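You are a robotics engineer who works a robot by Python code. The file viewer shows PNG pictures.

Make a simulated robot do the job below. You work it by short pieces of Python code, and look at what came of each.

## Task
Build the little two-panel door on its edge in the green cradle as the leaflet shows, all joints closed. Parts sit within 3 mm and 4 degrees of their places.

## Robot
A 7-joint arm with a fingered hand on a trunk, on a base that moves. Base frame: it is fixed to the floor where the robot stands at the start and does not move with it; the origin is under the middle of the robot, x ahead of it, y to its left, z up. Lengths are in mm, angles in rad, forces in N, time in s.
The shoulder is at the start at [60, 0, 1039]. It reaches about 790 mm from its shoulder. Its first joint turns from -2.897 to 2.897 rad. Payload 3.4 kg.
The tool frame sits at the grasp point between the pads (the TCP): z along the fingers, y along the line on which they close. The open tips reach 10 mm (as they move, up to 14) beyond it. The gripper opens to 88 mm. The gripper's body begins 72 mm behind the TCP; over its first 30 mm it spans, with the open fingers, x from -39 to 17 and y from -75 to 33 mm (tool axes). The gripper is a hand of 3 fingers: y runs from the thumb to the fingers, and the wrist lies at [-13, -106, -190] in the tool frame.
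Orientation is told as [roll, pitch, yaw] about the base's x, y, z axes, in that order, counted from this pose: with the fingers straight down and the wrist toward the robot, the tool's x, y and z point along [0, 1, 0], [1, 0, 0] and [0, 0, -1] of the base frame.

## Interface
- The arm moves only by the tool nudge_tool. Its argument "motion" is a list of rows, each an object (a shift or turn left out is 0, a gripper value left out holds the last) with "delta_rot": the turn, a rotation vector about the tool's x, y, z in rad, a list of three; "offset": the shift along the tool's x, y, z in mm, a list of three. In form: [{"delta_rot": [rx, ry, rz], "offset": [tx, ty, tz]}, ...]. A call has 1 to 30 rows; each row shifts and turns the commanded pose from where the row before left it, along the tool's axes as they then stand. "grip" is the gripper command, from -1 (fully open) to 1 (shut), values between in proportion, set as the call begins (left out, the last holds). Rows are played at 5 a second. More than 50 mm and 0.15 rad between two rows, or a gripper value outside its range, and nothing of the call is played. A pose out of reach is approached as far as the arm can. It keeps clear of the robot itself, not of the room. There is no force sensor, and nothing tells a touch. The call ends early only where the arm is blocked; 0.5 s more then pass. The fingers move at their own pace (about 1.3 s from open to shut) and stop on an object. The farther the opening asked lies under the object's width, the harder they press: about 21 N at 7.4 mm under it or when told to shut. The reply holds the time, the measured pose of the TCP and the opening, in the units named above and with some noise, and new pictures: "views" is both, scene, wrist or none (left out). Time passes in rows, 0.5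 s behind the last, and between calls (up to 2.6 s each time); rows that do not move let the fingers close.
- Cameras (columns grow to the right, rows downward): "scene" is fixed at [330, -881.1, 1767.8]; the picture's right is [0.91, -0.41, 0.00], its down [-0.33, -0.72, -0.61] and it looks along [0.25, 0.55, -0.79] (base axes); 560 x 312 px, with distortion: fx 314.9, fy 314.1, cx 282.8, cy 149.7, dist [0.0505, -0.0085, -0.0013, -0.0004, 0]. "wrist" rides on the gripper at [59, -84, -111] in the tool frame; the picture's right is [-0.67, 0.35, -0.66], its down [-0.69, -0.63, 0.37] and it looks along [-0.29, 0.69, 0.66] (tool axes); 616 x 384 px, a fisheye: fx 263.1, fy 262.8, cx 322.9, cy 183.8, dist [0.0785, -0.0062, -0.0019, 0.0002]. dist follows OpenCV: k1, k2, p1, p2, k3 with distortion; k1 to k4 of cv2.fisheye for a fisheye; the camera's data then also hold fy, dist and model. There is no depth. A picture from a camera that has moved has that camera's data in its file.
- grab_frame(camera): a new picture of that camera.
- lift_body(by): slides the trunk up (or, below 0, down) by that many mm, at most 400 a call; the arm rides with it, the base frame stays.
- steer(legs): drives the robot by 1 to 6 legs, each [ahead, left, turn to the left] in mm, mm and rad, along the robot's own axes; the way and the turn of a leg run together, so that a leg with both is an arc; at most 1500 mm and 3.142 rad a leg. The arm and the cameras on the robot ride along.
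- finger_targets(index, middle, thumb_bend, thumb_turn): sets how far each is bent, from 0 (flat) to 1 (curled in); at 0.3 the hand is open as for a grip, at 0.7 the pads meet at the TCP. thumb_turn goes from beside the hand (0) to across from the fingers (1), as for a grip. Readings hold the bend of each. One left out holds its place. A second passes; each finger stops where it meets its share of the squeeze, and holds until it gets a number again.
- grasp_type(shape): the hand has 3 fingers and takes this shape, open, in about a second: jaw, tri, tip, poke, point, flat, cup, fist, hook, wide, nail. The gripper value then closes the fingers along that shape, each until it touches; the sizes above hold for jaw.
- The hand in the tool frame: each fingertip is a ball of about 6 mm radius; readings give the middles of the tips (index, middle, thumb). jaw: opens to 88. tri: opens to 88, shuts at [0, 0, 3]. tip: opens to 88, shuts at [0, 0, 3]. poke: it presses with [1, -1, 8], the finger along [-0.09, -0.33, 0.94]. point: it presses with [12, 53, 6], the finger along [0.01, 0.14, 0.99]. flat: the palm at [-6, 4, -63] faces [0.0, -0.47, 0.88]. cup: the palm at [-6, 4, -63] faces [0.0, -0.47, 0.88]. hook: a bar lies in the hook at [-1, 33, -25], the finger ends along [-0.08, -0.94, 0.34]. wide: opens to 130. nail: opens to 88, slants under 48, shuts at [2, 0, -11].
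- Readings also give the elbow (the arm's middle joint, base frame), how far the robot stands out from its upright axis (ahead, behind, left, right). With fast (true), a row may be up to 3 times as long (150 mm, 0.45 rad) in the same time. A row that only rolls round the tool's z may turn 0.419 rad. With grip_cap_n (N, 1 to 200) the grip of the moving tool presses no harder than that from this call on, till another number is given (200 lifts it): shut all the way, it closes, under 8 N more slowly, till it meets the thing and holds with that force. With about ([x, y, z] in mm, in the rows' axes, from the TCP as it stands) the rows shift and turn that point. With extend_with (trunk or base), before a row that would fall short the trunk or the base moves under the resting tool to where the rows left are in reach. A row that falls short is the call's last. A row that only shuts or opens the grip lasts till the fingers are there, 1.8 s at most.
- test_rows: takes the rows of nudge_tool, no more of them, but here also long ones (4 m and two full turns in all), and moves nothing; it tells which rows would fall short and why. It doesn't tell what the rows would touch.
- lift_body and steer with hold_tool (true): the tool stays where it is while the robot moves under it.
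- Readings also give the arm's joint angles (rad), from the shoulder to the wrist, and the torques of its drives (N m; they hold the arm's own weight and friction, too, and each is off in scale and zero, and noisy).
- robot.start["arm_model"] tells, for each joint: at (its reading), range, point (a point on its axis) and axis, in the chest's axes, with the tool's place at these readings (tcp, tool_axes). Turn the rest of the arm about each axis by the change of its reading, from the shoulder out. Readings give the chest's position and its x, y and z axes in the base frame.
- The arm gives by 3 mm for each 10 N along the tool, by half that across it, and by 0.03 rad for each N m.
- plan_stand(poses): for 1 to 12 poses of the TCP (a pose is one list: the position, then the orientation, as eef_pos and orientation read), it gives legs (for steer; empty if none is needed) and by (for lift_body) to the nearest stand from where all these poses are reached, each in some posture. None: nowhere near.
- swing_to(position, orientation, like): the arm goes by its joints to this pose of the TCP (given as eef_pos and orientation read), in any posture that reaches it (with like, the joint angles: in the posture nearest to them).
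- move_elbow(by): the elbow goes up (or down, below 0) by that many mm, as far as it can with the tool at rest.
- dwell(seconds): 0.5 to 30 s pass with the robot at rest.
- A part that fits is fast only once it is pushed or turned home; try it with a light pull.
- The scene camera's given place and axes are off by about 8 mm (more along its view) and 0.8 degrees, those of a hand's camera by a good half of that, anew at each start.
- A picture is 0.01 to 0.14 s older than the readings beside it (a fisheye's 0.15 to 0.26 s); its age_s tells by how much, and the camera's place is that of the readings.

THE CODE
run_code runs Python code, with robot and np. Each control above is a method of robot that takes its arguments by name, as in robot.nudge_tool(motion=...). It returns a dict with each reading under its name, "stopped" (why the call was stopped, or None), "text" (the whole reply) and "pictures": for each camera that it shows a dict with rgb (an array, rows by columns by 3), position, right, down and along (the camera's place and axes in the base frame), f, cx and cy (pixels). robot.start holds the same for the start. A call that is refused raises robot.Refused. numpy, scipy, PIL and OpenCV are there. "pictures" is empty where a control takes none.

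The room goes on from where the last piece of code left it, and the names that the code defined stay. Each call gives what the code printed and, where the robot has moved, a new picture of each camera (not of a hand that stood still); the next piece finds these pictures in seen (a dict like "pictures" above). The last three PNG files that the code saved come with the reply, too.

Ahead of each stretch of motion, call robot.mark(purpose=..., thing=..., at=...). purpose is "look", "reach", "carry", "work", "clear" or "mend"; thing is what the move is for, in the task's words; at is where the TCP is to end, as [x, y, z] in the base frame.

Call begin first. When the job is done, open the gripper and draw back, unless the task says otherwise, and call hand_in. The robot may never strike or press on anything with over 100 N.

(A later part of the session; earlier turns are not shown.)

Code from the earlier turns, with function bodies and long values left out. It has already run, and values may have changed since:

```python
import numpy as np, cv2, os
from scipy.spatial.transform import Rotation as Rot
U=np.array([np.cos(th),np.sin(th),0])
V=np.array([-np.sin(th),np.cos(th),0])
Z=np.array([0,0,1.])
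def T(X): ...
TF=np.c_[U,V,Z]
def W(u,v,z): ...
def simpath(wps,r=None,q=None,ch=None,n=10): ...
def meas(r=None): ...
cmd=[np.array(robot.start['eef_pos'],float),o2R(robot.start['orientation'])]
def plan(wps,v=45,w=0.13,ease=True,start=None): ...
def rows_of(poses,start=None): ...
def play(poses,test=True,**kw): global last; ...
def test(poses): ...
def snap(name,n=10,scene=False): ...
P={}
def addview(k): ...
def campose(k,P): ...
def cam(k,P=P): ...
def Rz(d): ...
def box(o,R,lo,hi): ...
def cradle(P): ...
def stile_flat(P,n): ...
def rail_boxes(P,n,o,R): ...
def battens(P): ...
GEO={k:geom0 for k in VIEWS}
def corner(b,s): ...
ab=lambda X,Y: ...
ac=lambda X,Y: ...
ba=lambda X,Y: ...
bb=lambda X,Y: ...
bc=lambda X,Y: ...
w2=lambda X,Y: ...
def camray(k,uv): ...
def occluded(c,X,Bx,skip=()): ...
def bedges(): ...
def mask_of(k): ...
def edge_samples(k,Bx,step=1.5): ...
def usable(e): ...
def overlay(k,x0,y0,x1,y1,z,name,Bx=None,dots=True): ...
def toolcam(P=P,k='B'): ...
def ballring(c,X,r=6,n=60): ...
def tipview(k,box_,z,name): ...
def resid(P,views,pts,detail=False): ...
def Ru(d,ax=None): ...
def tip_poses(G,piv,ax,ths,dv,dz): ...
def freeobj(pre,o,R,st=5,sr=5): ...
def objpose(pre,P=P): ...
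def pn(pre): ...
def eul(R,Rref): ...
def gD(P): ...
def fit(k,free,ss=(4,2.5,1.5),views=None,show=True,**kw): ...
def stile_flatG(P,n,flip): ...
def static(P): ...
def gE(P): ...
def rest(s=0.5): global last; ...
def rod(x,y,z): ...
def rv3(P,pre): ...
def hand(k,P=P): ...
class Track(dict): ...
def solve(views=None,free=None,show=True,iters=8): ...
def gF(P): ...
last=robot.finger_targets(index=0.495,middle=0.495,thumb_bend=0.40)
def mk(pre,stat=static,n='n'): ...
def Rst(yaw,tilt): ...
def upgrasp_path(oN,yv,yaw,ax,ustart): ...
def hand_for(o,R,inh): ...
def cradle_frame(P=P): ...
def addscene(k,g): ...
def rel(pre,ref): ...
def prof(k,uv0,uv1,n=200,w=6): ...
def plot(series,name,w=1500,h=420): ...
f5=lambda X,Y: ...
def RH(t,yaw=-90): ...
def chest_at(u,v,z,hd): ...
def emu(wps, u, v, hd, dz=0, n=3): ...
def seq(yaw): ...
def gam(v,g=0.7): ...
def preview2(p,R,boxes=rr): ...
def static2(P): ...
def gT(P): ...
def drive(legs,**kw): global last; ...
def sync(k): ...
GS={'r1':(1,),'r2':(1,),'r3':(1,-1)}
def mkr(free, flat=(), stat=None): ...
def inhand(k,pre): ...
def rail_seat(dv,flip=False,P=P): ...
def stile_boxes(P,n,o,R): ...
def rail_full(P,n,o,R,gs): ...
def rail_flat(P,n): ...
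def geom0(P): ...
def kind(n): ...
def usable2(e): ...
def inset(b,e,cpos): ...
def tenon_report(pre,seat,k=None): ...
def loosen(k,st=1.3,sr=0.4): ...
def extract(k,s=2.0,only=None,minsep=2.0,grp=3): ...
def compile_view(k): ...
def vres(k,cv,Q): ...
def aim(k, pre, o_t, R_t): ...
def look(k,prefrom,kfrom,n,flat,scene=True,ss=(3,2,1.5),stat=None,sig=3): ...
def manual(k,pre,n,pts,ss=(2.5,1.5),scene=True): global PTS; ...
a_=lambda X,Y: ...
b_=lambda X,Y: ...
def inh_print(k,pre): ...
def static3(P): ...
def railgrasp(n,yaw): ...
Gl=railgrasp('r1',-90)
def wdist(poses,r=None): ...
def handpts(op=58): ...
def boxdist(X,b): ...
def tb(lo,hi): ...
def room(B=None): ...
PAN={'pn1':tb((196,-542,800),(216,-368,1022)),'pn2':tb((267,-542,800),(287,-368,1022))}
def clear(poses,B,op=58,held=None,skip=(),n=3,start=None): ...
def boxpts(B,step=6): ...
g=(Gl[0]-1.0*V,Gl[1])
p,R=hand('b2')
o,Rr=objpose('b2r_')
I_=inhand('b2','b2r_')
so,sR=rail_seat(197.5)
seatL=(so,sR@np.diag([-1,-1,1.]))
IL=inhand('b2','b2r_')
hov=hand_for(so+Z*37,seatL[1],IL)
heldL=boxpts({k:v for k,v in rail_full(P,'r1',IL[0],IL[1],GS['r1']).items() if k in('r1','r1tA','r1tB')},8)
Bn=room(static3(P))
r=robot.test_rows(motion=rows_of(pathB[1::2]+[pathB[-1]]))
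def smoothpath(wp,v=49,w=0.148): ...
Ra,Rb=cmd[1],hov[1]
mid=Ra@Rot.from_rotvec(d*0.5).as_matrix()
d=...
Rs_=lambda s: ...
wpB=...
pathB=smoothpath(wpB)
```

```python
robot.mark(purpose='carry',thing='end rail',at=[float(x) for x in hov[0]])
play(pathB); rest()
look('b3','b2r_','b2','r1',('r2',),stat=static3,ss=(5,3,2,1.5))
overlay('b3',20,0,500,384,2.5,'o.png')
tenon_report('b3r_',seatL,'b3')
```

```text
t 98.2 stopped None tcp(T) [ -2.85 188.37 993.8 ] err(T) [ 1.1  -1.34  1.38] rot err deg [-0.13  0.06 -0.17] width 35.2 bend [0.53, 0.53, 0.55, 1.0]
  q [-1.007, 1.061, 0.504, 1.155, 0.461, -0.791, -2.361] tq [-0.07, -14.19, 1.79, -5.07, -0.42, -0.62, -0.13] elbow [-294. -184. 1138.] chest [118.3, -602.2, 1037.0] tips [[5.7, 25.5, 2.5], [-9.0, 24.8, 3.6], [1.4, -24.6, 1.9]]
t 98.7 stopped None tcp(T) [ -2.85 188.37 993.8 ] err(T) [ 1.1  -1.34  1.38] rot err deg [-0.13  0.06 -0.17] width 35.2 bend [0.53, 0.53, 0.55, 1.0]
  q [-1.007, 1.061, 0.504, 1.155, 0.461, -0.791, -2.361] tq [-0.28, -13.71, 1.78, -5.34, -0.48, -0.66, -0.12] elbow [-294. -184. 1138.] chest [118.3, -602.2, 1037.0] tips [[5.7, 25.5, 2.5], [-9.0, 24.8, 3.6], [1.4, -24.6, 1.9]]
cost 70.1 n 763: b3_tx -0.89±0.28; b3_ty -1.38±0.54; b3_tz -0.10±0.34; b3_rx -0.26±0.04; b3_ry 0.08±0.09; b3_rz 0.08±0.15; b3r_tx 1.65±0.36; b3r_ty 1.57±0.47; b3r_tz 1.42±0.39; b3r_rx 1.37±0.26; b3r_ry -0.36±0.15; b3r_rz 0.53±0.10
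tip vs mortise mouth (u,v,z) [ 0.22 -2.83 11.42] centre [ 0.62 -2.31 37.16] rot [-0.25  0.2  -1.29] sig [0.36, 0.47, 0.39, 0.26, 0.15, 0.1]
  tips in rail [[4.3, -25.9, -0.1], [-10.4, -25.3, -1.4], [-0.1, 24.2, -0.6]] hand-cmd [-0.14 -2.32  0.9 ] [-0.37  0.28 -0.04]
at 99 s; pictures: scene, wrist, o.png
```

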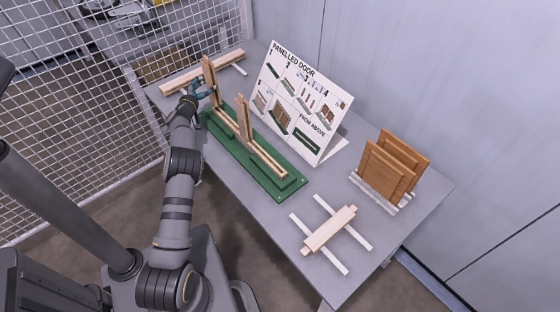

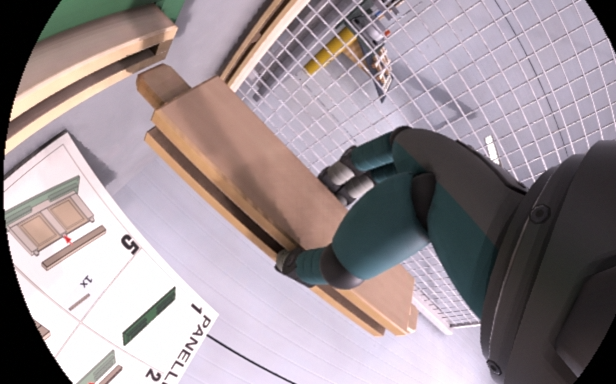

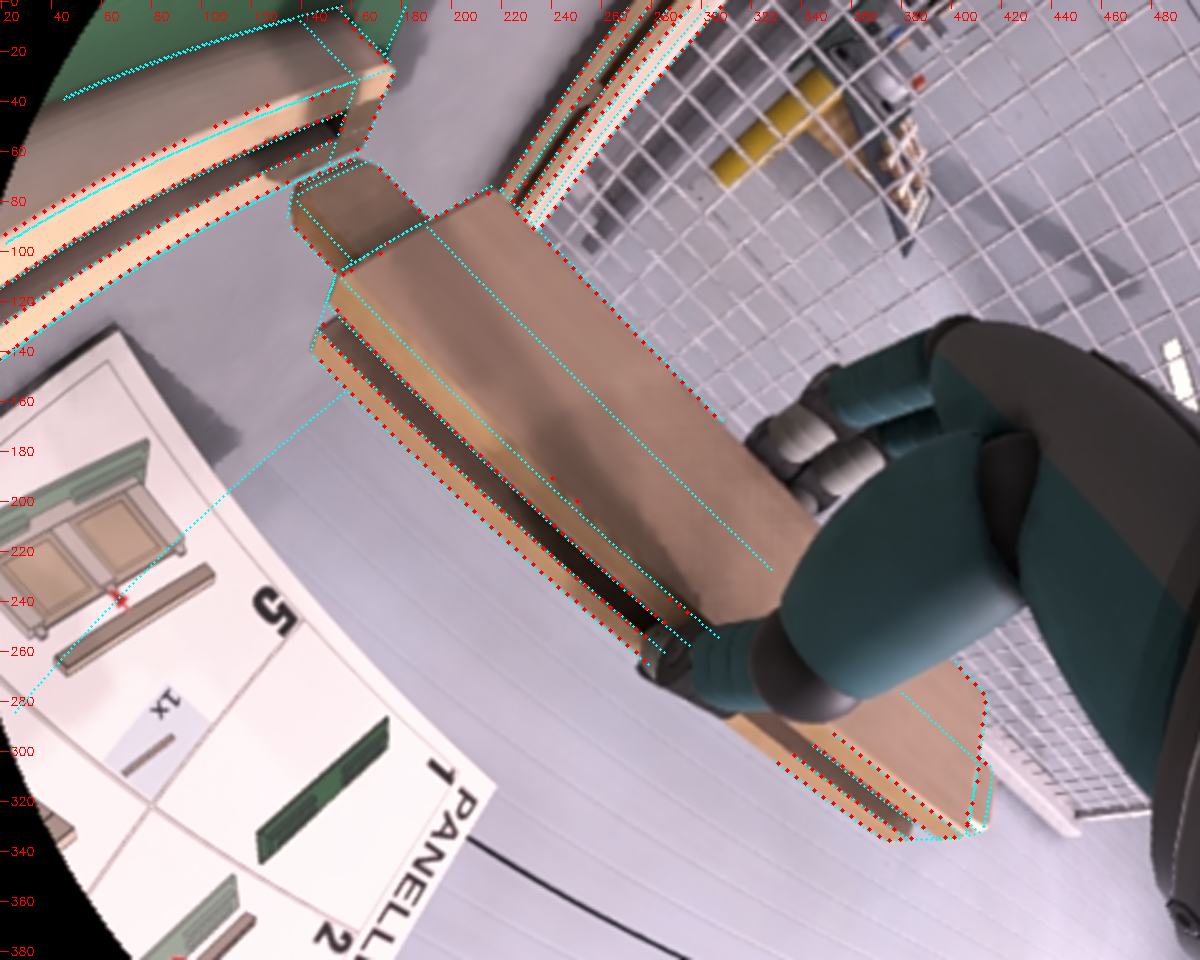

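```python
h=aim('b3','b3r_',so+Z*26.5,seatL[1])
robot.mark(purpose='carry',thing='end rail',at=[float(x) for x in h[0]])
mid=(h[0]+Z*5,h[1])
play(plan([mid,h],v=5)); rest()
look('b4','b3r_','b3','r1',('r2',),stat=static3,ss=(3,2,1.5))
overlay('b4',60,0,300,160,5,'o.png')
tenon_report('b4r_',seatL,'b4')
```

```text
sync [-0.14 -2.32  0.9 ] [-0.37  0.28 -0.04]
t 99.8 stopped None tcp(T) [ -5.03 191.93 981.9 ] err(T) [-0.31  2.27 -0.77] rot err deg [ 0.46 -0.24 -0.22] width 35.2 bend [0.53, 0.53, 0.55, 1.0]
  q [-1.012, 1.089, 0.497, 1.154, 0.408, -0.799, -2.316] tq [-0.48, -13.47, 1.67, -5.51, -0.52, -0.77, -0.09] elbow [-290. -181. 1134.] chest [118.3, -602.2, 1037.0] tips [[5.7, 25.5, 2.5], [-9.0, 24.8, 3.6], [1.4, -24.6, 1.9]]
t 100.3 stopped None tcp(T) [ -4.87 191.78 982.  ] err(T) [-0.15  2.12 -0.67] rot err deg [ 0.46 -0.24 -0.22] width 35.2 bend [0.53, 0.53, 0.55, 1.0]
  q [-1.012, 1.089, 0.497, 1.154, 0.408, -0.799, -2.316] tq [-0.13, -13.92, 1.81, -5.22, -0.46, -0.69, -0.11] elbow [-290. -181. 1134.] chest [118.3, -602.2, 1037.0] tips [[5.7, 25.5, 2.5], [-9.0, 24.8, 3.6], [1.4, -24.6, 1.9]]
cost 86.4 n 794: b4_tx 0.31±0.19; b4_ty 0.26±0.28; b4_tz -1.34±0.14; b4_rx -0.29±0.03; b4_ry -0.06±0.09; b4_rz 0.01±0.16; b4r_tx 0.97±0.18; b4r_ty -1.36±0.29; b4r_tz -1.88±0.23; b4r_rx 0.06±0.27; b4r_ry 0.34±0.15; b4r_rz 0.07±0.10
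tip vs mortise mouth (u,v,z) [ 0.94  2.99 -1.75] centre [-0.06  2.74 23.98] rot [ 0.12 -0.46 -0.16] sig [0.18, 0.29, 0.23, 0.27, 0.15, 0.1]
  tips in rail [[4.6, -25.8, 0.2], [-10.1, -25.2, -1.1], [0.2, 24.3, -0.3]] hand-cmd [-0.33  2.63 -2.8 ] [ 0.13 -0.24 -0.17]
at 100 s; pictures: scene, wrist, o.png
```

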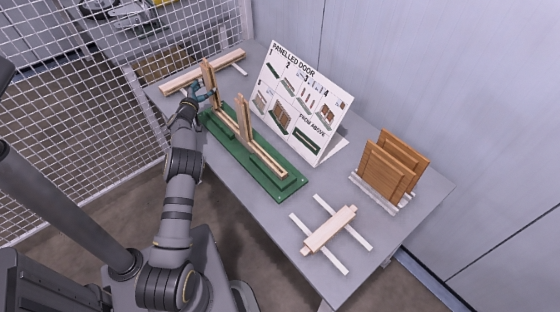

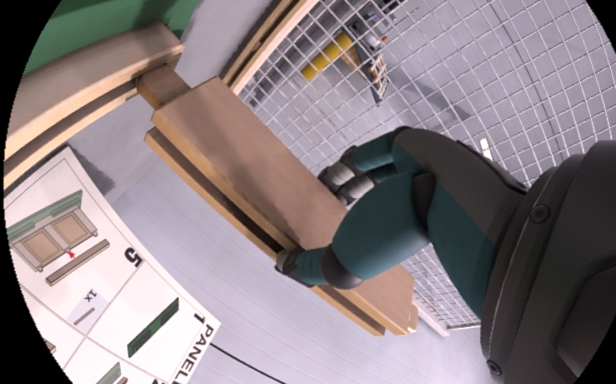

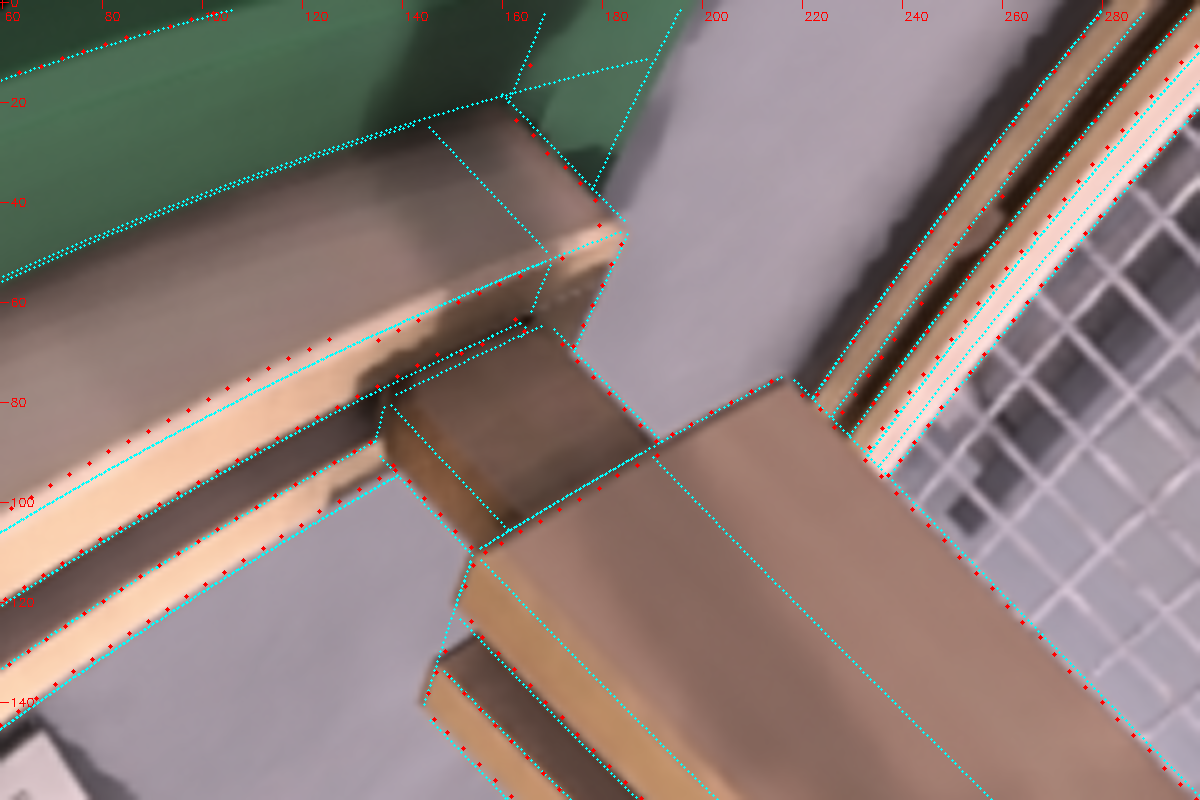

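```python
h=aim('b4','b4r_',so-Z*0.5+V*0.5,seatL[1])
print(T(h[0]),T(cmd[0]))
robot.mark(purpose='work',thing='end rail',at=[float(x) for x in h[0]])
p1=h[0].copy(); p1[2]=cmd[0][2]-0.3
ps=[(p1,h[1]),(p1-Z*1.5,h[1])]+plan([h],v=4.5,start=(p1-Z*1.5,h[1]))
play(ps); rest()
look('b5','b4r_','b4','r1',('r2',),stat=static3,ss=(3,2,1.5))
overlay('b5',60,0,300,160,5,'o.png')
tenon_report('b5r_',seatL,'b5')
```

```text
sync [-0.33  2.63 -2.8 ] [ 0.13 -0.24 -0.17]
[[ -4.98 190.04 955.4 ]] [[ -5.05 192.29 979.86]]
t 102.4 stopped None tcp(T) [ -3.87 189.5  956.2 ] err(T) [ 1.11 -0.54  0.8 ] rot err deg [ 0.33  0.11 -0.21] width 35.2 bend [0.53, 0.53, 0.55, 1.0]
  q [-1.014, 1.131, 0.483, 1.148, 0.377, -0.817, -2.274] tq [-0.26, -13.05, 1.45, -5.09, -0.42, -0.63, -0.09] elbow [-285. -180. 1120.] chest [118.3, -602.2, 1037.0] tips [[5.7, 25.5, 2.5], [-9.0, 24.8, 3.6], [1.4, -24.6, 1.9]]
t 102.9 stopped None tcp(T) [ -3.84 189.6  956.1 ] err(T) [ 1.14 -0.44  0.7 ] rot err deg [ 0.39  0.11 -0.21] width 35.2 bend [0.53, 0.53, 0.55, 1.0]
  q [-1.014, 1.133, 0.483, 1.148, 0.377, -0.817, -2.274] tq [0.06, -13.33, 1.59, -4.64, -0.28, -0.59, -0.13] elbow [-285. -180. 1120.] chest [118.2, -602.2, 1037.0] tips [[5.7, 25.5, 2.5], [-9.0, 24.8, 3.6], [1.4, -24.6, 1.9]]
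cost 63.5 n 835: b5_tx 0.13±0.15; b5_ty 0.03±0.27; b5_tz 0.16±0.09; b5_rx -0.32±0.02; b5_ry -0.07±0.08; b5_rz -0.50±0.15; b5r_tx -0.90±0.64; b5r_ty 0.28±0.31; b5r_tz 0.45±0.26; b5r_rx 0.47±0.28; b5r_ry 0.53±0.19; b5r_rz -0.51±0.15
tip vs mortise mouth (u,v,z) [  1.07   1.14 -26.08] centre [ 0.31  0.01 -0.35] rot [ 0.55 -0.34 -0.61] sig [0.64, 0.31, 0.26, 0.28, 0.19, 0.15]
  tips in rail [[4.3, -25.8, -0.0], [-10.4, -25.3, -1.4], [-0.7, 24.2, -0.5]] hand-cmd [ 0.53 -0.39  0.75] [ 0.01  0.17 -0.65]
at 103 s; pictures: scene, wrist, o.png
```

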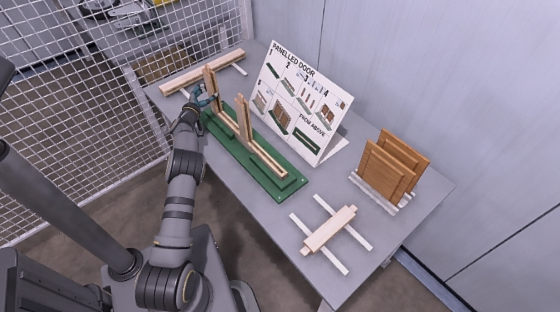

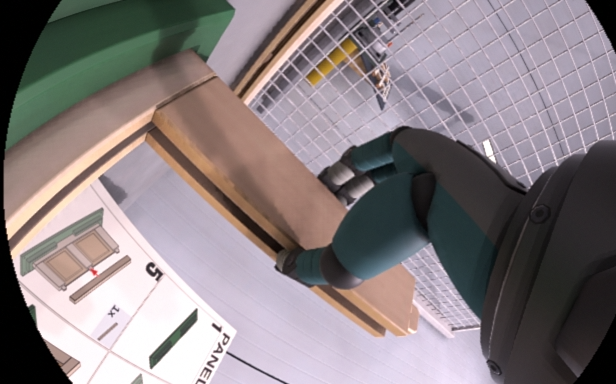

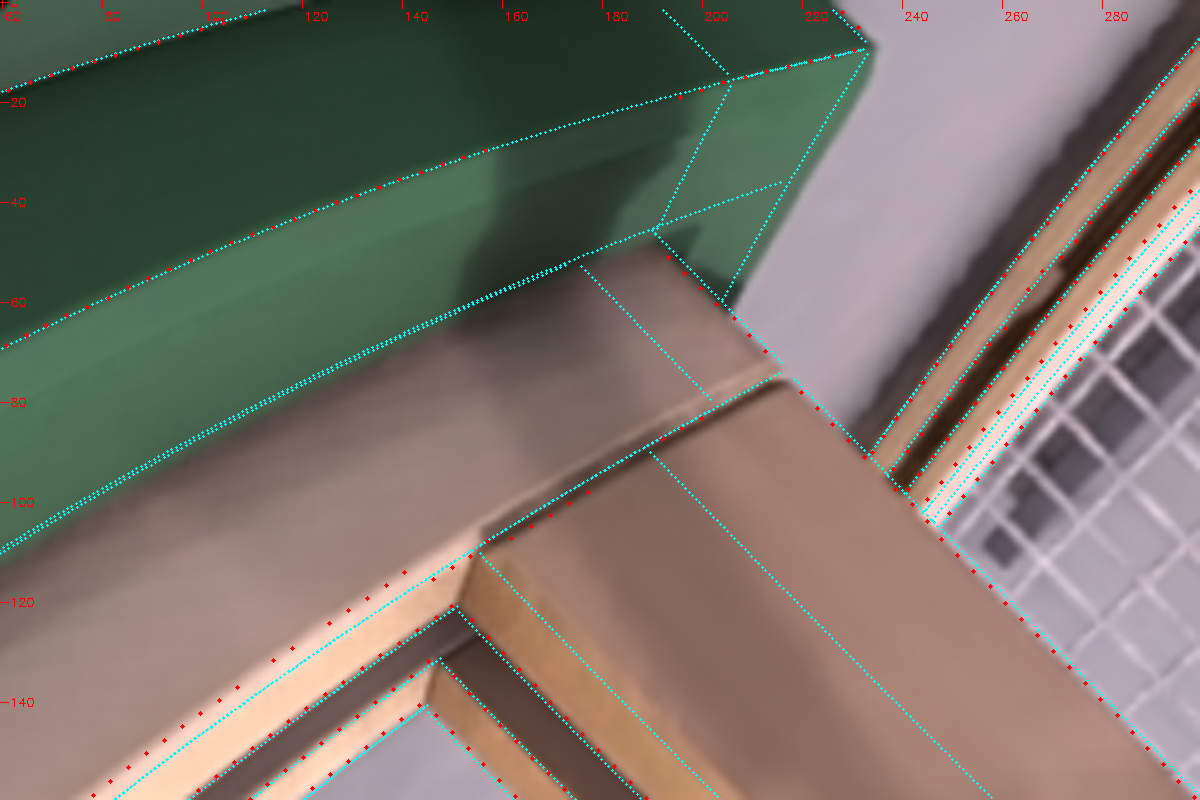

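```python
robot.mark(purpose='work',thing='end rail',at=[float(x) for x in cmd[0]-Z*3])
play(plan([(cmd[0]-Z*3,cmd[1])],v=3)); rest()
look('b6','b5r_','b5','r1',('r2',),stat=static3,ss=(2,1.5))
overlay('b6',60,0,300,160,5,'o.png')
tenon_report('b6r_',seatL,'b6')
freeobj('R1_',*seatL,1,0.5)
def static4(P):
    B=static3(P); B.update(rail_full(P,'r1',*objpose('R1_',P),GS['r1'])); return B
Bn=room(static4(P)); Bn.update(rail_flat(P,'r2')); Bn.update(PAN)
G2=railgrasp('r2',90); pre2=(G2[0]+Z*36,G2[1])
c0=hand('b6')[0]
wpA=[(c0-38*U+Z*1,cmd[1]),(W(-62,95,960),RH(88,90)),(W(-62,-30,962),RH(75,90)),(W(-45,-170,960),RH(50,90)),(W(-20,-370,925),RH(14,90)),pre2]
pathA=smoothpath(wpA,v=45,w=0.13); print(wdist(pathA)); clear(pathA,Bn); test(pathA)
```

```text
t 103.6 stopped None tcp(T) [ -3.84 190.33 955.  ] err(T) [1.15 0.28 2.6 ] rot err deg [ 0.39  0.11 -0.21] width 35.2 bend [0.53, 0.53, 0.55, 1.0]
  q [-1.018, 1.14, 0.483, 1.138, 0.379, -0.815, -2.276] tq [-0.16, -11.44, 1.42, -3.93, -0.07, -0.22, -0.04] elbow [-292. -178. 1119.] chest [118.2, -602.4, 1037.1] tips [[5.7, 25.5, 2.5], [-9.0, 24.8, 3.6], [0.4, -24.6, 1.6]]
t 104.1 stopped None tcp(T) [ -3.96 190.26 954.7 ] err(T) [1.02 0.22 2.3 ] rot err deg [ 0.39  0.11 -0.21] width 35.3 bend [0.53, 0.53, 0.55, 1.0]
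  q [-1.018, 1.14, 0.483, 1.138, 0.379, -0.815, -2.276] tq [-0.01, -11.27, 1.41, -3.52, 0.06, -0.15, -0.04] elbow [-292. -178. 1119.] chest [118.1, -602.4, 1037.0] tips [[5.5, 24.6, 3.2], [-10.1, 25.2, 2.9], [0.4, -24.6, 1.6]]
cost 70.2 n 848: b6_tx -0.95±0.14; b6_ty 0.54±0.25; b6_tz -0.33±0.09; b6_rx -0.32±0.02; b6_ry -0.12±0.08; b6_rz -0.61±0.15; b6r_tx -0.08±0.18; b6r_ty -0.79±0.26; b6r_tz 0.96±0.21; b6r_rx 0.10±0.27; b6r_ry 0.08±0.15; b6r_rz 0.71±0.11
tip vs mortise mouth (u,v,z) [  1.1    1.06 -26.55] centre [ 0.17  1.36 -0.82] rot [-0.14 -0.43 -0.73] sig [0.18, 0.26, 0.21, 0.27, 0.15, 0.11]
  tips in rail [[4.3, -25.0, -0.8], [-11.3, -25.6, -0.8], [-0.8, 24.2, -0.3]] hand-cmd [0.45 0.96 2.72] [ 0.02  0.12 -0.77]
19 max step 42.6 0.123
[509. 487. 448. 410. 374. 340. 311. 291. 285. 289. 301. 321. 346. 375. 408. 441. 469. 491. 503.]
4 h:r1 | 9 h:r1 | 27 h:r1 | 34 h:r1 | 37 h:r3 | 36 h:r3 | 33 h:r3 | 30 h:r3 | 32 h:r3 | 57 h:r3 | 83 h:r3La | 87 h:n | 81 h:n | 79 h:n | 85 h:n | 73 h:r2 | 49 h:r2 | 27 h:r2 | 18 h:r2
19 rows: every row is in reach
fingertips at the last pose, as now bent (base frame): [[624.0, -550.0, 860.0], [638.0, -545.0, 860.0], [642.0, -595.0, 861.0]]
at 104 s; pictures: scene, wrist, o.png
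```

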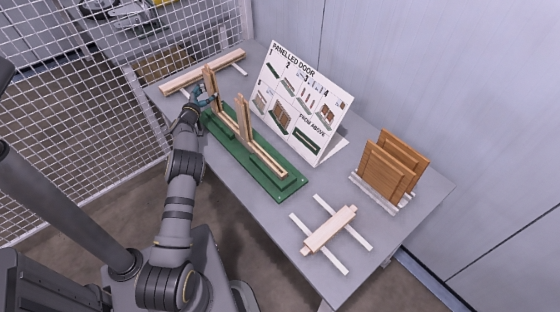

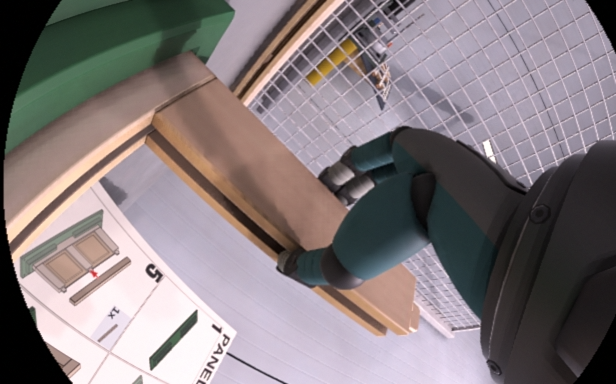

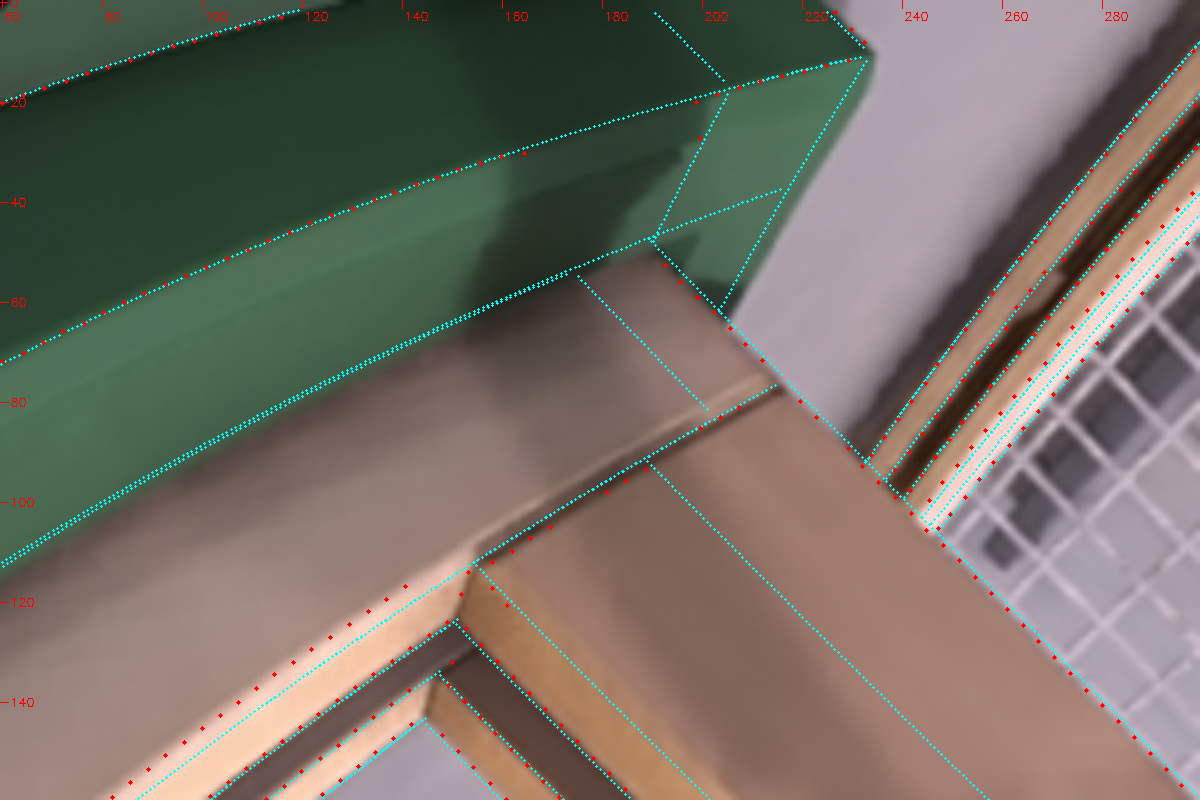

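```python
robot.mark(purpose='clear',thing='end rail',at=[float(x) for x in wpA[0][0]])
play([(cmd[0].copy(),cmd[1].copy())],grip=-0.32)
if last['width']>52:
    robot.mark(purpose='reach',thing='end rail',at=[float(x) for x in pre2[0]])
    play(smoothpath(wpA,v=45,w=0.13)); rest()
    snap('b7',scene=True); addview('b7'); loosen('b7')
    GEO['b7']=mkr({},('r2',),static4); addscene('Sb7',GEO['b7'])
    det=fit('b7',pn('b7_'),views=['b7'],ss=(4,2.5,1.5))
    overlay('b7',0,0,616,384,2,'o.png')
    p,R=hand('b7'); print(T(p),T(meas()[0]),eul(R,pre2[1]))
```

```text
t 105.5 stopped None tcp(T) [ -3.41 190.72 953.  ] err(T) [1.57 0.68 0.6 ] rot err deg [ 0.27  0.23 -0.21] width 57.5 bend [0.44, 0.44, 0.44, 0.99]
  q [-1.018, 1.141, 0.482, 1.138, 0.377, -0.817, -2.274] tq [-0.11, -13.21, 1.66, -4.72, -0.35, -0.53, -0.07] elbow [-288. -178. 1118.] chest [118.2, -602.3, 1037.0] tips [[5.1, 34.9, 3.5], [-8.3, 35.0, 3.7], [-0.4, -35.6, 2.4]]
19 max step 42.6 0.123
t 110.6 stopped None tcp(T) [ -12.04 -456.26  861.6 ] err(T) [ 2.8   0.04 -2.69] rot err deg [ 0.34  0.11 -0.12] width 57.5 bend [0.44, 0.44, 0.44, 0.99]
  q [0.155, 0.862, 0.021, 1.248, -2.553, -1.367, 0.941] tq [-0.31, -12.23, -0.02, -4.19, 0.38, -0.22, -0.08] elbow [-262. -450. 1182.] chest [118.7, -603.3, 1037.0] tips [[5.1, 34.9, 3.5], [-8.3, 35.0, 3.7], [-0.4, -35.6, 2.4]]
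t 111.1 stopped None tcp(T) [ -12.04 -456.26  861.7 ] err(T) [ 2.8   0.04 -2.59] rot err deg [ 0.34  0.11 -0.12] width 57.5 bend [0.44, 0.44, 0.44, 0.99]
  q [0.155, 0.862, 0.021, 1.248, -2.553, -1.367, 0.941] tq [-0.16, -11.68, 0.06, -4.55, 0.39, -0.28, -0.06] elbow [-262. -450. 1182.] chest [118.7, -603.3, 1037.0] tips [[5.1, 34.9, 3.5], [-8.3, 35.0, 3.7], [-0.4, -35.6, 2.4]]
cost 96.1 n 568: b7_tx 0.08±0.11; b7_ty 1.25±0.07; b7_tz -0.04±0.10; b7_rx -0.17±0.02; b7_ry -0.02±0.05; b7_rz 0.00±0.02
[[ -12.53 -454.21  861.34]] [[ -12.04 -456.26  861.7 ]] [ 0.2   0.19 -0.1 ]
at 111 s; pictures: scene, wrist, o.png
```

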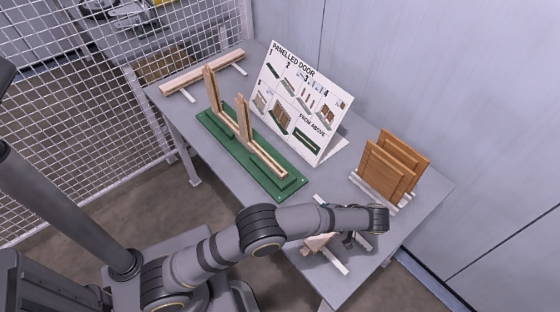

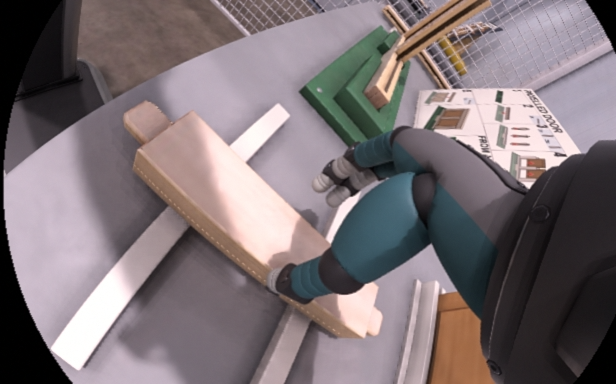

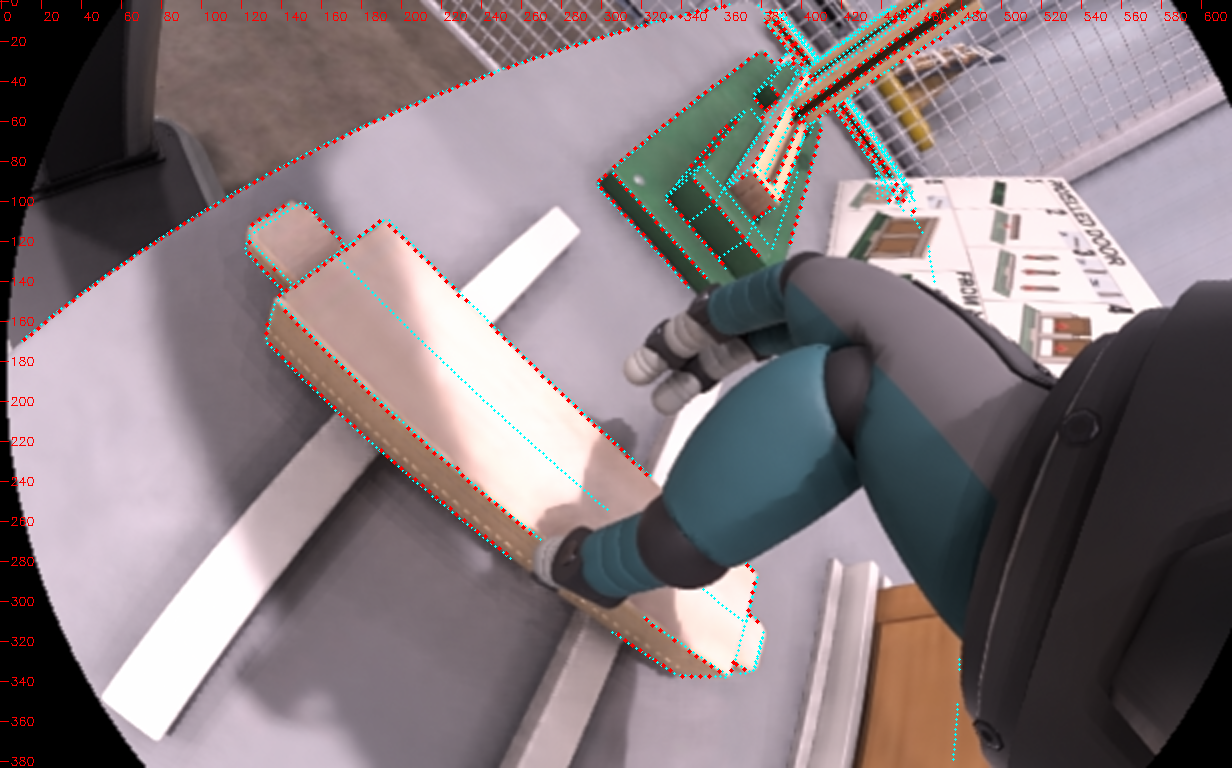

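```python
sync('b7')
g=(G2[0]-0.8*V+0.5*Z,G2[1])
robot.mark(purpose='reach',thing='end rail',at=[float(x) for x in g[0]])
play(plan([g],v=14))
play([(cmd[0].copy(),cmd[1].copy())],grip=1); rest()
snap('b8',scene=True)
addview('b8'); loosen('b8')
for a in 'xyz':
    for b in 'tr': P['b8_'+b+a]=P['b7_'+b+a]
freeobj('b8r_',W(P['r2u'],P['r2v'],P['zt']+P['rbh']+P['sT']/2),TF@Rz(P['r2yaw']),2,2)
GEO['b8']=mkr({'r2':'b8r_'},(),static4); addscene('Sb8',GEO['b8'])
fit('b8',pn('b8_')+pn('b8r_'),views=['b8','Sb8'],ss=(3,2,1.5))
overlay('b8',20,20,420,384,3,'o.png')
p,R=hand('b8'); o,Rr=objpose('b8r_'); print(T(p),T(o),eul(Rr,TF)); print('tips in rail',((p+np.array(last['fingertips'])@R.T-o)@Rr).round(1).tolist())
IR=inhand('b8','b8r_'); print(IR)
so,sR=rail_seat(-197.5); seatR=(so,sR)
hov=hand_for(so+Z*37,seatR[1],IR); print(T(so),T(hov[0]),eul(hov[1],RH(90,90)))
heldR=boxpts({k:v for k,v in rail_full(P,'r2',IR[0],IR[1],GS['r2']).items() if k in('r2','r2tA','r2tB')},8)
Bn=room(static4(P)); Bn.update(PAN)
wpB=[(cmd[0]+Z*30,cmd[1]),(W(-10,-420,925),RH(20,90)),(W(-5,-330,985),RH(55,90)),(W(-5,-235,1003),RH(85,90)),hov]
pathB=smoothpath(wpB,v=45,w=0.13); print(wdist(pathB)); clear(pathB,Bn,op=40,held=heldR); test(pathB)
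_=simpath(pathB[1::2],n=3)
```

```text
sync [ 2.32  2.09 -2.96] [ 0.2   0.19 -0.1 ]
t 112.3 stopped None tcp(T) [ -15.48 -459.84  830.4 ] err(T) [-0.64 -2.74  1.61] rot err deg [ 0.06 -0.29 -0.06] width 57.5 bend [0.44, 0.44, 0.44, 0.99]
  q [0.159, 0.915, 0.012, 1.26, -2.545, -1.312, 0.89] tq [-0.39, -11.75, -0.09, -4.11, 0.41, -0.21, -0.11] elbow [-256. -453. 1169.] chest [118.8, -603.3, 1037.0] tips [[5.1, 34.9, 3.5], [-8.3, 35.0, 3.7], [-0.4, -35.6, 2.4]]
t 113.9 stopped None tcp(T) [ -15.5  -459.52  830.4 ] err(T) [-0.65 -2.42  1.61] rot err deg [ 0.06 -0.29 -0.06] width 34.0 bend [0.54, 0.53, 0.55, 1.0]
  q [0.159, 0.915, 0.012, 1.262, -2.545, -1.311, 0.89] tq [-0.11, -12.47, 0.01, -4.22, 0.39, -0.25, -0.08] elbow [-257. -454. 1168.] chest [118.7, -603.3, 1037.1] tips [[4.5, 22.8, 2.7], [-8.7, 23.5, 2.9], [-0.6, -26.7, 2.2]]
t 114.4 stopped None tcp(T) [ -15.5  -459.52  830.4 ] err(T) [-0.65 -2.42  1.61] rot err deg [ 0.06 -0.34 -0.06] width 33.5 bend [0.54, 0.54, 0.55, 1.0]
  q [0.159, 0.913, 0.012, 1.262, -2.545, -1.311, 0.888] tq [-0.09, -11.96, -0.04, -4.53, 0.39, -0.35, -0.03] elbow [-255. -453. 1170.] chest [118.8, -603.3, 1037.0] tips [[4.5, 22.8, 2.7], [-8.7, 23.5, 2.9], [-0.8, -26.2, 2.7]]
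cost 134.3 n 808: b8_tx 0.14±0.23; b8_ty -1.00±0.40; b8_tz 1.55±0.23; b8_rx -0.24±0.03; b8_ry -0.02±0.07; b8_rz -0.06±0.03; b8r_tx -0.22±0.22; b8r_ty -2.64±0.44; b8r_tz 1.25±0.26; b8r_rx 1.41±0.29; b8r_ry -0.22±0.14; b8r_rz 0.13±0.09
[[ -15.17 -460.1   831.38]] [[ -14.57 -459.94  827.54]] [ 1.41 -0.23 -0.11]
tips in rail [[-5.0, 22.7, 0.5], [8.2, 23.3, 0.3], [0.1, -26.3, 1.9]]
(array([-0.58,  0.17,  3.83]), array([[-1.  ,  0.  , -0.  ],
       [ 0.  ,  1.  , -0.03],
       [ 0.  , -0.03, -1.  ]]))
[[  -3.51 -205.72  954.73]] [[  -7.34 -205.78  991.15]] [ 0.2  -0.02 -1.66]
15 max step 34.4 0.126
[502. 494. 471. 447. 423. 399. 375. 352. 329. 310. 294. 280. 270. 266. 267.]
17 o:table | 38 o:table | 62 o:table | 72 o:table | 76 o:table | 78 o:table | 80 o:table | 82 o:table | 84 o:table | 72 o:wallNR | 57 o:wallNR | 44 o:n | 27 o:n | 21 o:nG | 14 o:nG
15 rows: every row is in reach
fingertips at the last pose, as now bent (base frame): [[566.0, -310.0, 988.0], [566.0, -309.0, 1002.0], [579.0, -357.0, 993.0]]
q [ 0.16  0.78  0.02  1.32 -2.54 -1.34  0.91] err 0.0 elbow [-272. -444. 1198.] wrist [ -10. -559. 1071.]
q [ 0.2   0.53  0.09  1.61 -2.41 -1.14  0.71] err 0.0 elbow [-314. -429. 1244.] wrist [ -54. -531. 1105.]
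q [ 0.26  0.35  0.17  1.86 -2.19 -0.97  0.44] err 0.0 elbow [-353. -414. 1271.] wrist [ -97. -503. 1116.]
q [ 0.29  0.19  0.27  2.08 -1.87 -0.84  0.08] err 0.0 elbow [-386. -394. 1287.] wrist [-134. -462. 1115.]
q [ 0.27  0.11  0.35  2.26 -1.44 -0.81 -0.39] err 0.0 elbow [-401. -380. 1292.] wrist [-163. -422. 1095.]
q [ 0.22  0.14  0.41  2.38 -1.02 -0.91 -0.9 ] err 0.0 elbow [-395. -377. 1291.] wrist [-182. -384. 1062.]
q [ 0.08  0.27  0.49  2.43 -0.58 -1.08 -1.41] err 0.0 elbow [-361. -378. 1280.] wrist [-196. -325. 1019.]
at 114 s; pictures: scene, wrist, o.png
```

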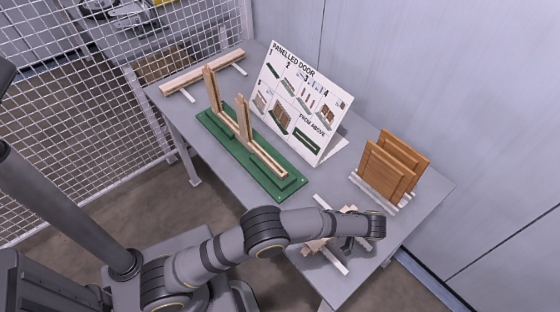

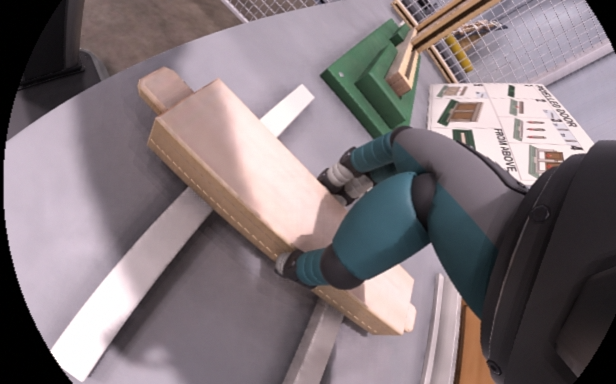

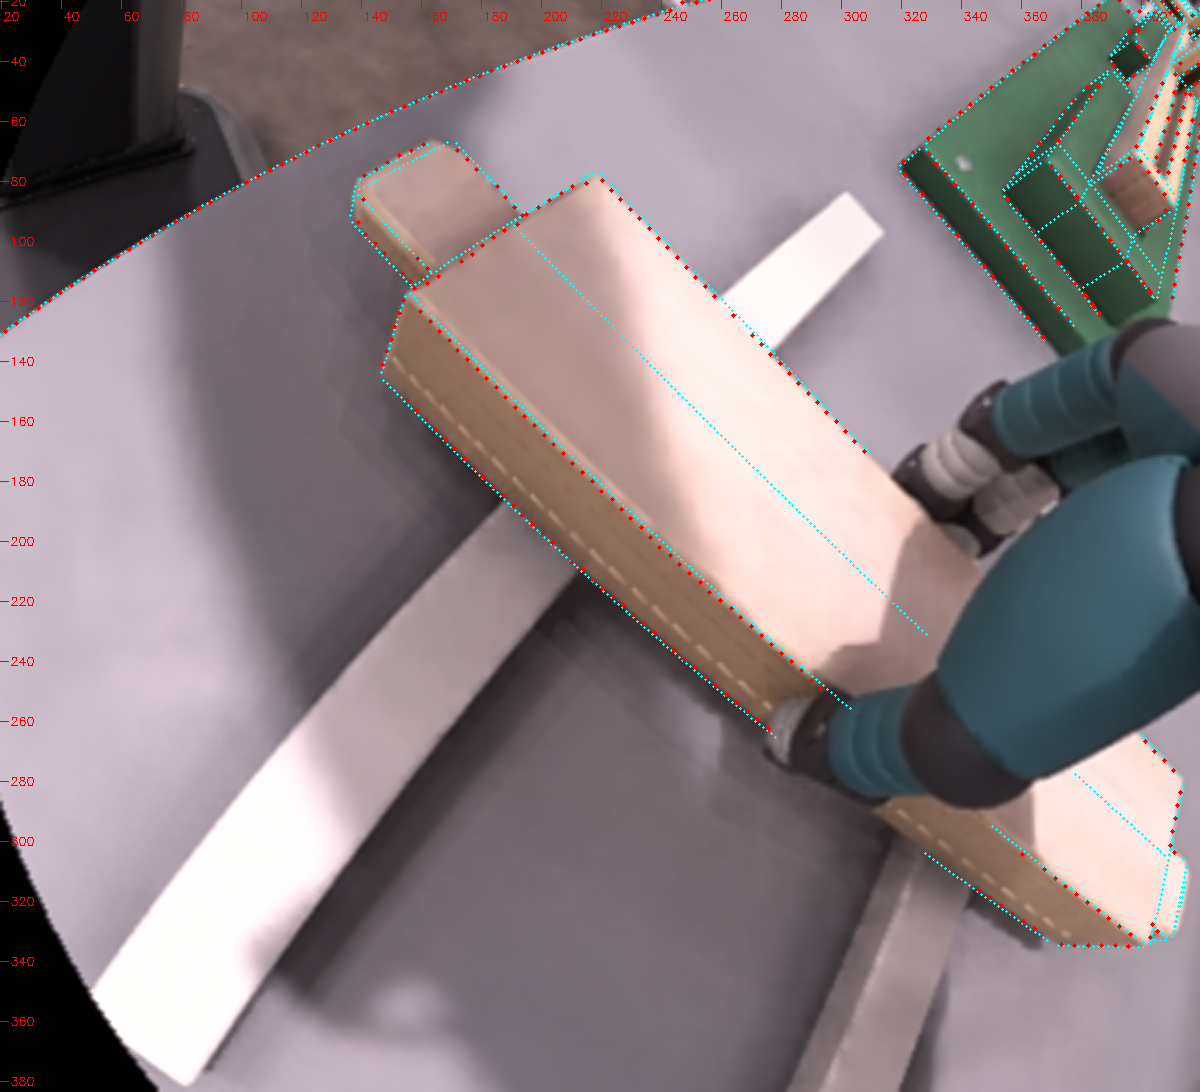

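```python
robot.mark(purpose='carry',thing='end rail',at=[float(x) for x in hov[0]])
play(pathB); rest()
look('b9','b8r_','b8','r2',(),stat=static4,ss=(5,3,2,1.5))
overlay('b9',20,0,500,384,2.5,'o.png')
tenon_report('b9r_',seatR,'b9')
```

```text
t 117.8 stopped None tcp(T) [ -10.01 -209.51  993.8 ] err(T) [-2.66 -3.74  2.65] rot err deg [ 0.14  0.01 -0.25] width 32.7 bend [0.54, 0.54, 0.55, 1.0]
  q [0.049, 0.344, 0.515, 2.436, -0.49, -1.143, -1.531] tq [-0.58, -6.29, 0.74, -4.01, 0.11, -1.01, -0.15] elbow [-348. -378. 1272.] chest [118.2, -602.2, 1039.0] tips [[4.5, 22.8, 2.7], [-8.7, 23.5, 2.9], [0.8, -26.4, 2.4]]
t 118.3 stopped None tcp(T) [  -9.91 -209.54  994.1 ] err(T) [-2.57 -3.76  2.95] rot err deg [ 0.14 -0.11 -0.13] width 32.7 bend [0.54, 0.54, 0.55, 1.0]
  q [0.049, 0.342, 0.515, 2.436, -0.494, -1.141, -1.527] tq [-0.04, -6.96, 0.63, -3.76, -0.02, -0.91, -0.09] elbow [-348. -378. 1272.] chest [118.1, -602.3, 1039.0] tips [[4.5, 22.8, 2.7], [-8.7, 23.5, 2.9], [0.8, -26.4, 2.4]]
cost 136.6 n 835: b9_tx 0.29±0.18; b9_ty 1.53±0.11; b9_tz 0.38±0.15; b9_rx -0.07±0.02; b9_ry 0.19±0.05; b9_rz 0.18±0.04; b9r_tx -0.81±0.18; b9r_ty 3.59±0.13; b9r_tz -1.44±0.22; b9r_rx 0.79±0.35; b9r_ry 1.91±0.12; b9r_rz -1.36±0.09
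tip vs mortise mouth (u,v,z) [-5.77  2.2  13.95] centre [-1.73 -0.35 39.59] rot [1.23 1.93 0.68] sig [0.18, 0.13, 0.22, 0.35, 0.12, 0.09]
  tips in rail [[-5.8, 21.4, 0.7], [7.4, 22.3, 0.9], [-1.4, -27.7, 3.0]] hand-cmd [-2.33 -1.54  2.24] [0.08 0.17 0.12]
at 118 s; pictures: scene, wrist, o.png
```

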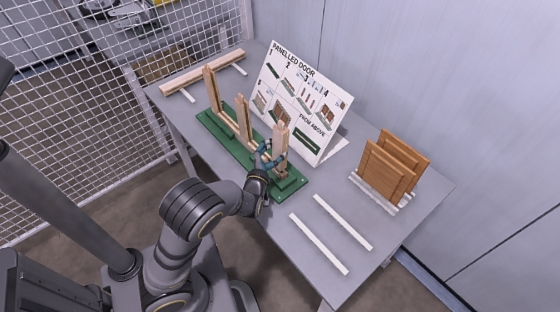

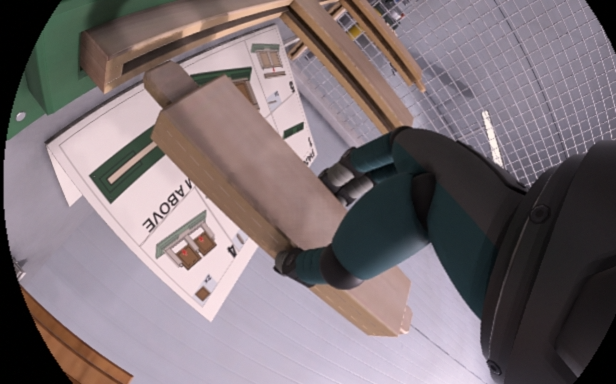

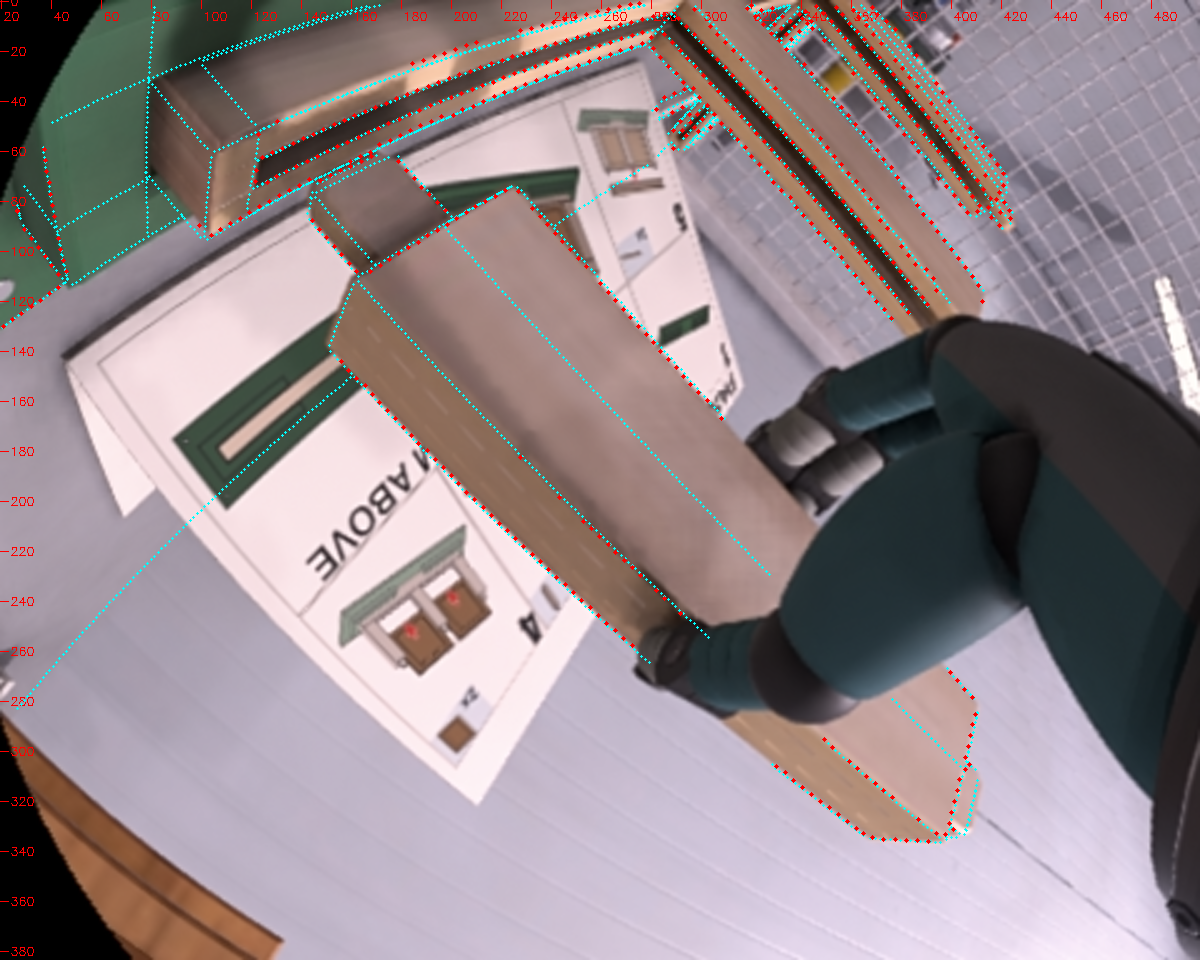

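```python
def aim2(k,pre,o_t,R_t,f=0.5):
    p,R=hand(k); print('hand-cmd',(p-cmd[0])@TF,eul(R,cmd[1])); cmd[0]=cmd[0]+f*(p-cmd[0]); cmd[1]=R.copy()
    return hand_for(o_t,R_t,inhand(k,pre))
h=aim2('b9','b9r_',so+Z*28,seatR[1])
robot.mark(purpose='carry',thing='end rail',at=[float(x) for x in h[0]])
play(plan([(h[0]+Z*4,h[1]),h],v=5,w=0.025)); rest()
look('c1','b9r_','b9','r2',(),stat=static4,ss=(3,2,1.5))
overlay('c1',60,0,300,160,5,'o.png')
tenon_report('c1r_',seatR,'c1')
```

```text
hand-cmd [-2.33 -1.54  2.24] [0.08 0.17 0.12]
t 119.8 stopped None tcp(T) [ -10.04 -206.79  983.1 ] err(T) [-2.12  0.15  1.42] rot err deg [-0.09 -0.2   0.09] width 32.9 bend [0.55, 0.54, 0.55, 1.0]
  q [0.028, 0.407, 0.499, 2.429, -0.482, -1.194, -1.616] tq [-0.07, -6.92, 0.77, -3.44, 0.0, -0.89, -0.09] elbow [-330. -381. 1268.] chest [118.2, -602.3, 1039.0] tips [[4.5, 22.8, 2.7], [-8.7, 23.5, 2.9], [-0.6, -24.6, 1.8]]
t 120.3 stopped None tcp(T) [ -10.04 -206.79  983.1 ] err(T) [-2.12  0.15  1.42] rot err deg [-0.09 -0.2   0.09] width 32.4 bend [0.55, 0.54, 0.55, 1.0]
  q [0.028, 0.407, 0.499, 2.429, -0.482, -1.194, -1.614] tq [-0.05, -7.09, 0.82, -3.5, 0.01, -0.94, -0.12] elbow [-330. -381. 1268.] chest [118.2, -602.3, 1039.0] tips [[4.5, 22.8, 2.7], [-8.8, 24.1, 4.4], [-0.1, -24.6, 1.8]]
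cost 135.9 n 854: c1_tx 0.62±0.13; c1_ty 0.06±0.08; c1_tz -0.59±0.12; c1_rx -0.06±0.02; c1_ry 0.14±0.05; c1_rz 0.19±0.03; c1r_tx -0.26±0.15; c1r_ty -1.89±0.12; c1r_tz 0.15±0.18; c1r_rx -0.26±0.33; c1r_ry 2.00±0.12; c1r_rz 0.78±0.08
tip vs mortise mouth (u,v,z) [-5.78 -2.24  4.28] centre [-1.53 -0.54 29.92] rot [-0.8   2.04  0.03] sig [0.15, 0.12, 0.18, 0.33, 0.12, 0.08]
  tips in rail [[-6.3, 21.8, 0.6], [7.1, 23.1, -0.3], [-1.7, -25.5, 3.3]] hand-cmd [-1.48 -0.19  1.22] [-0.03 -0.02  0.29]
at 120 s; pictures: scene, wrist, o.png
```

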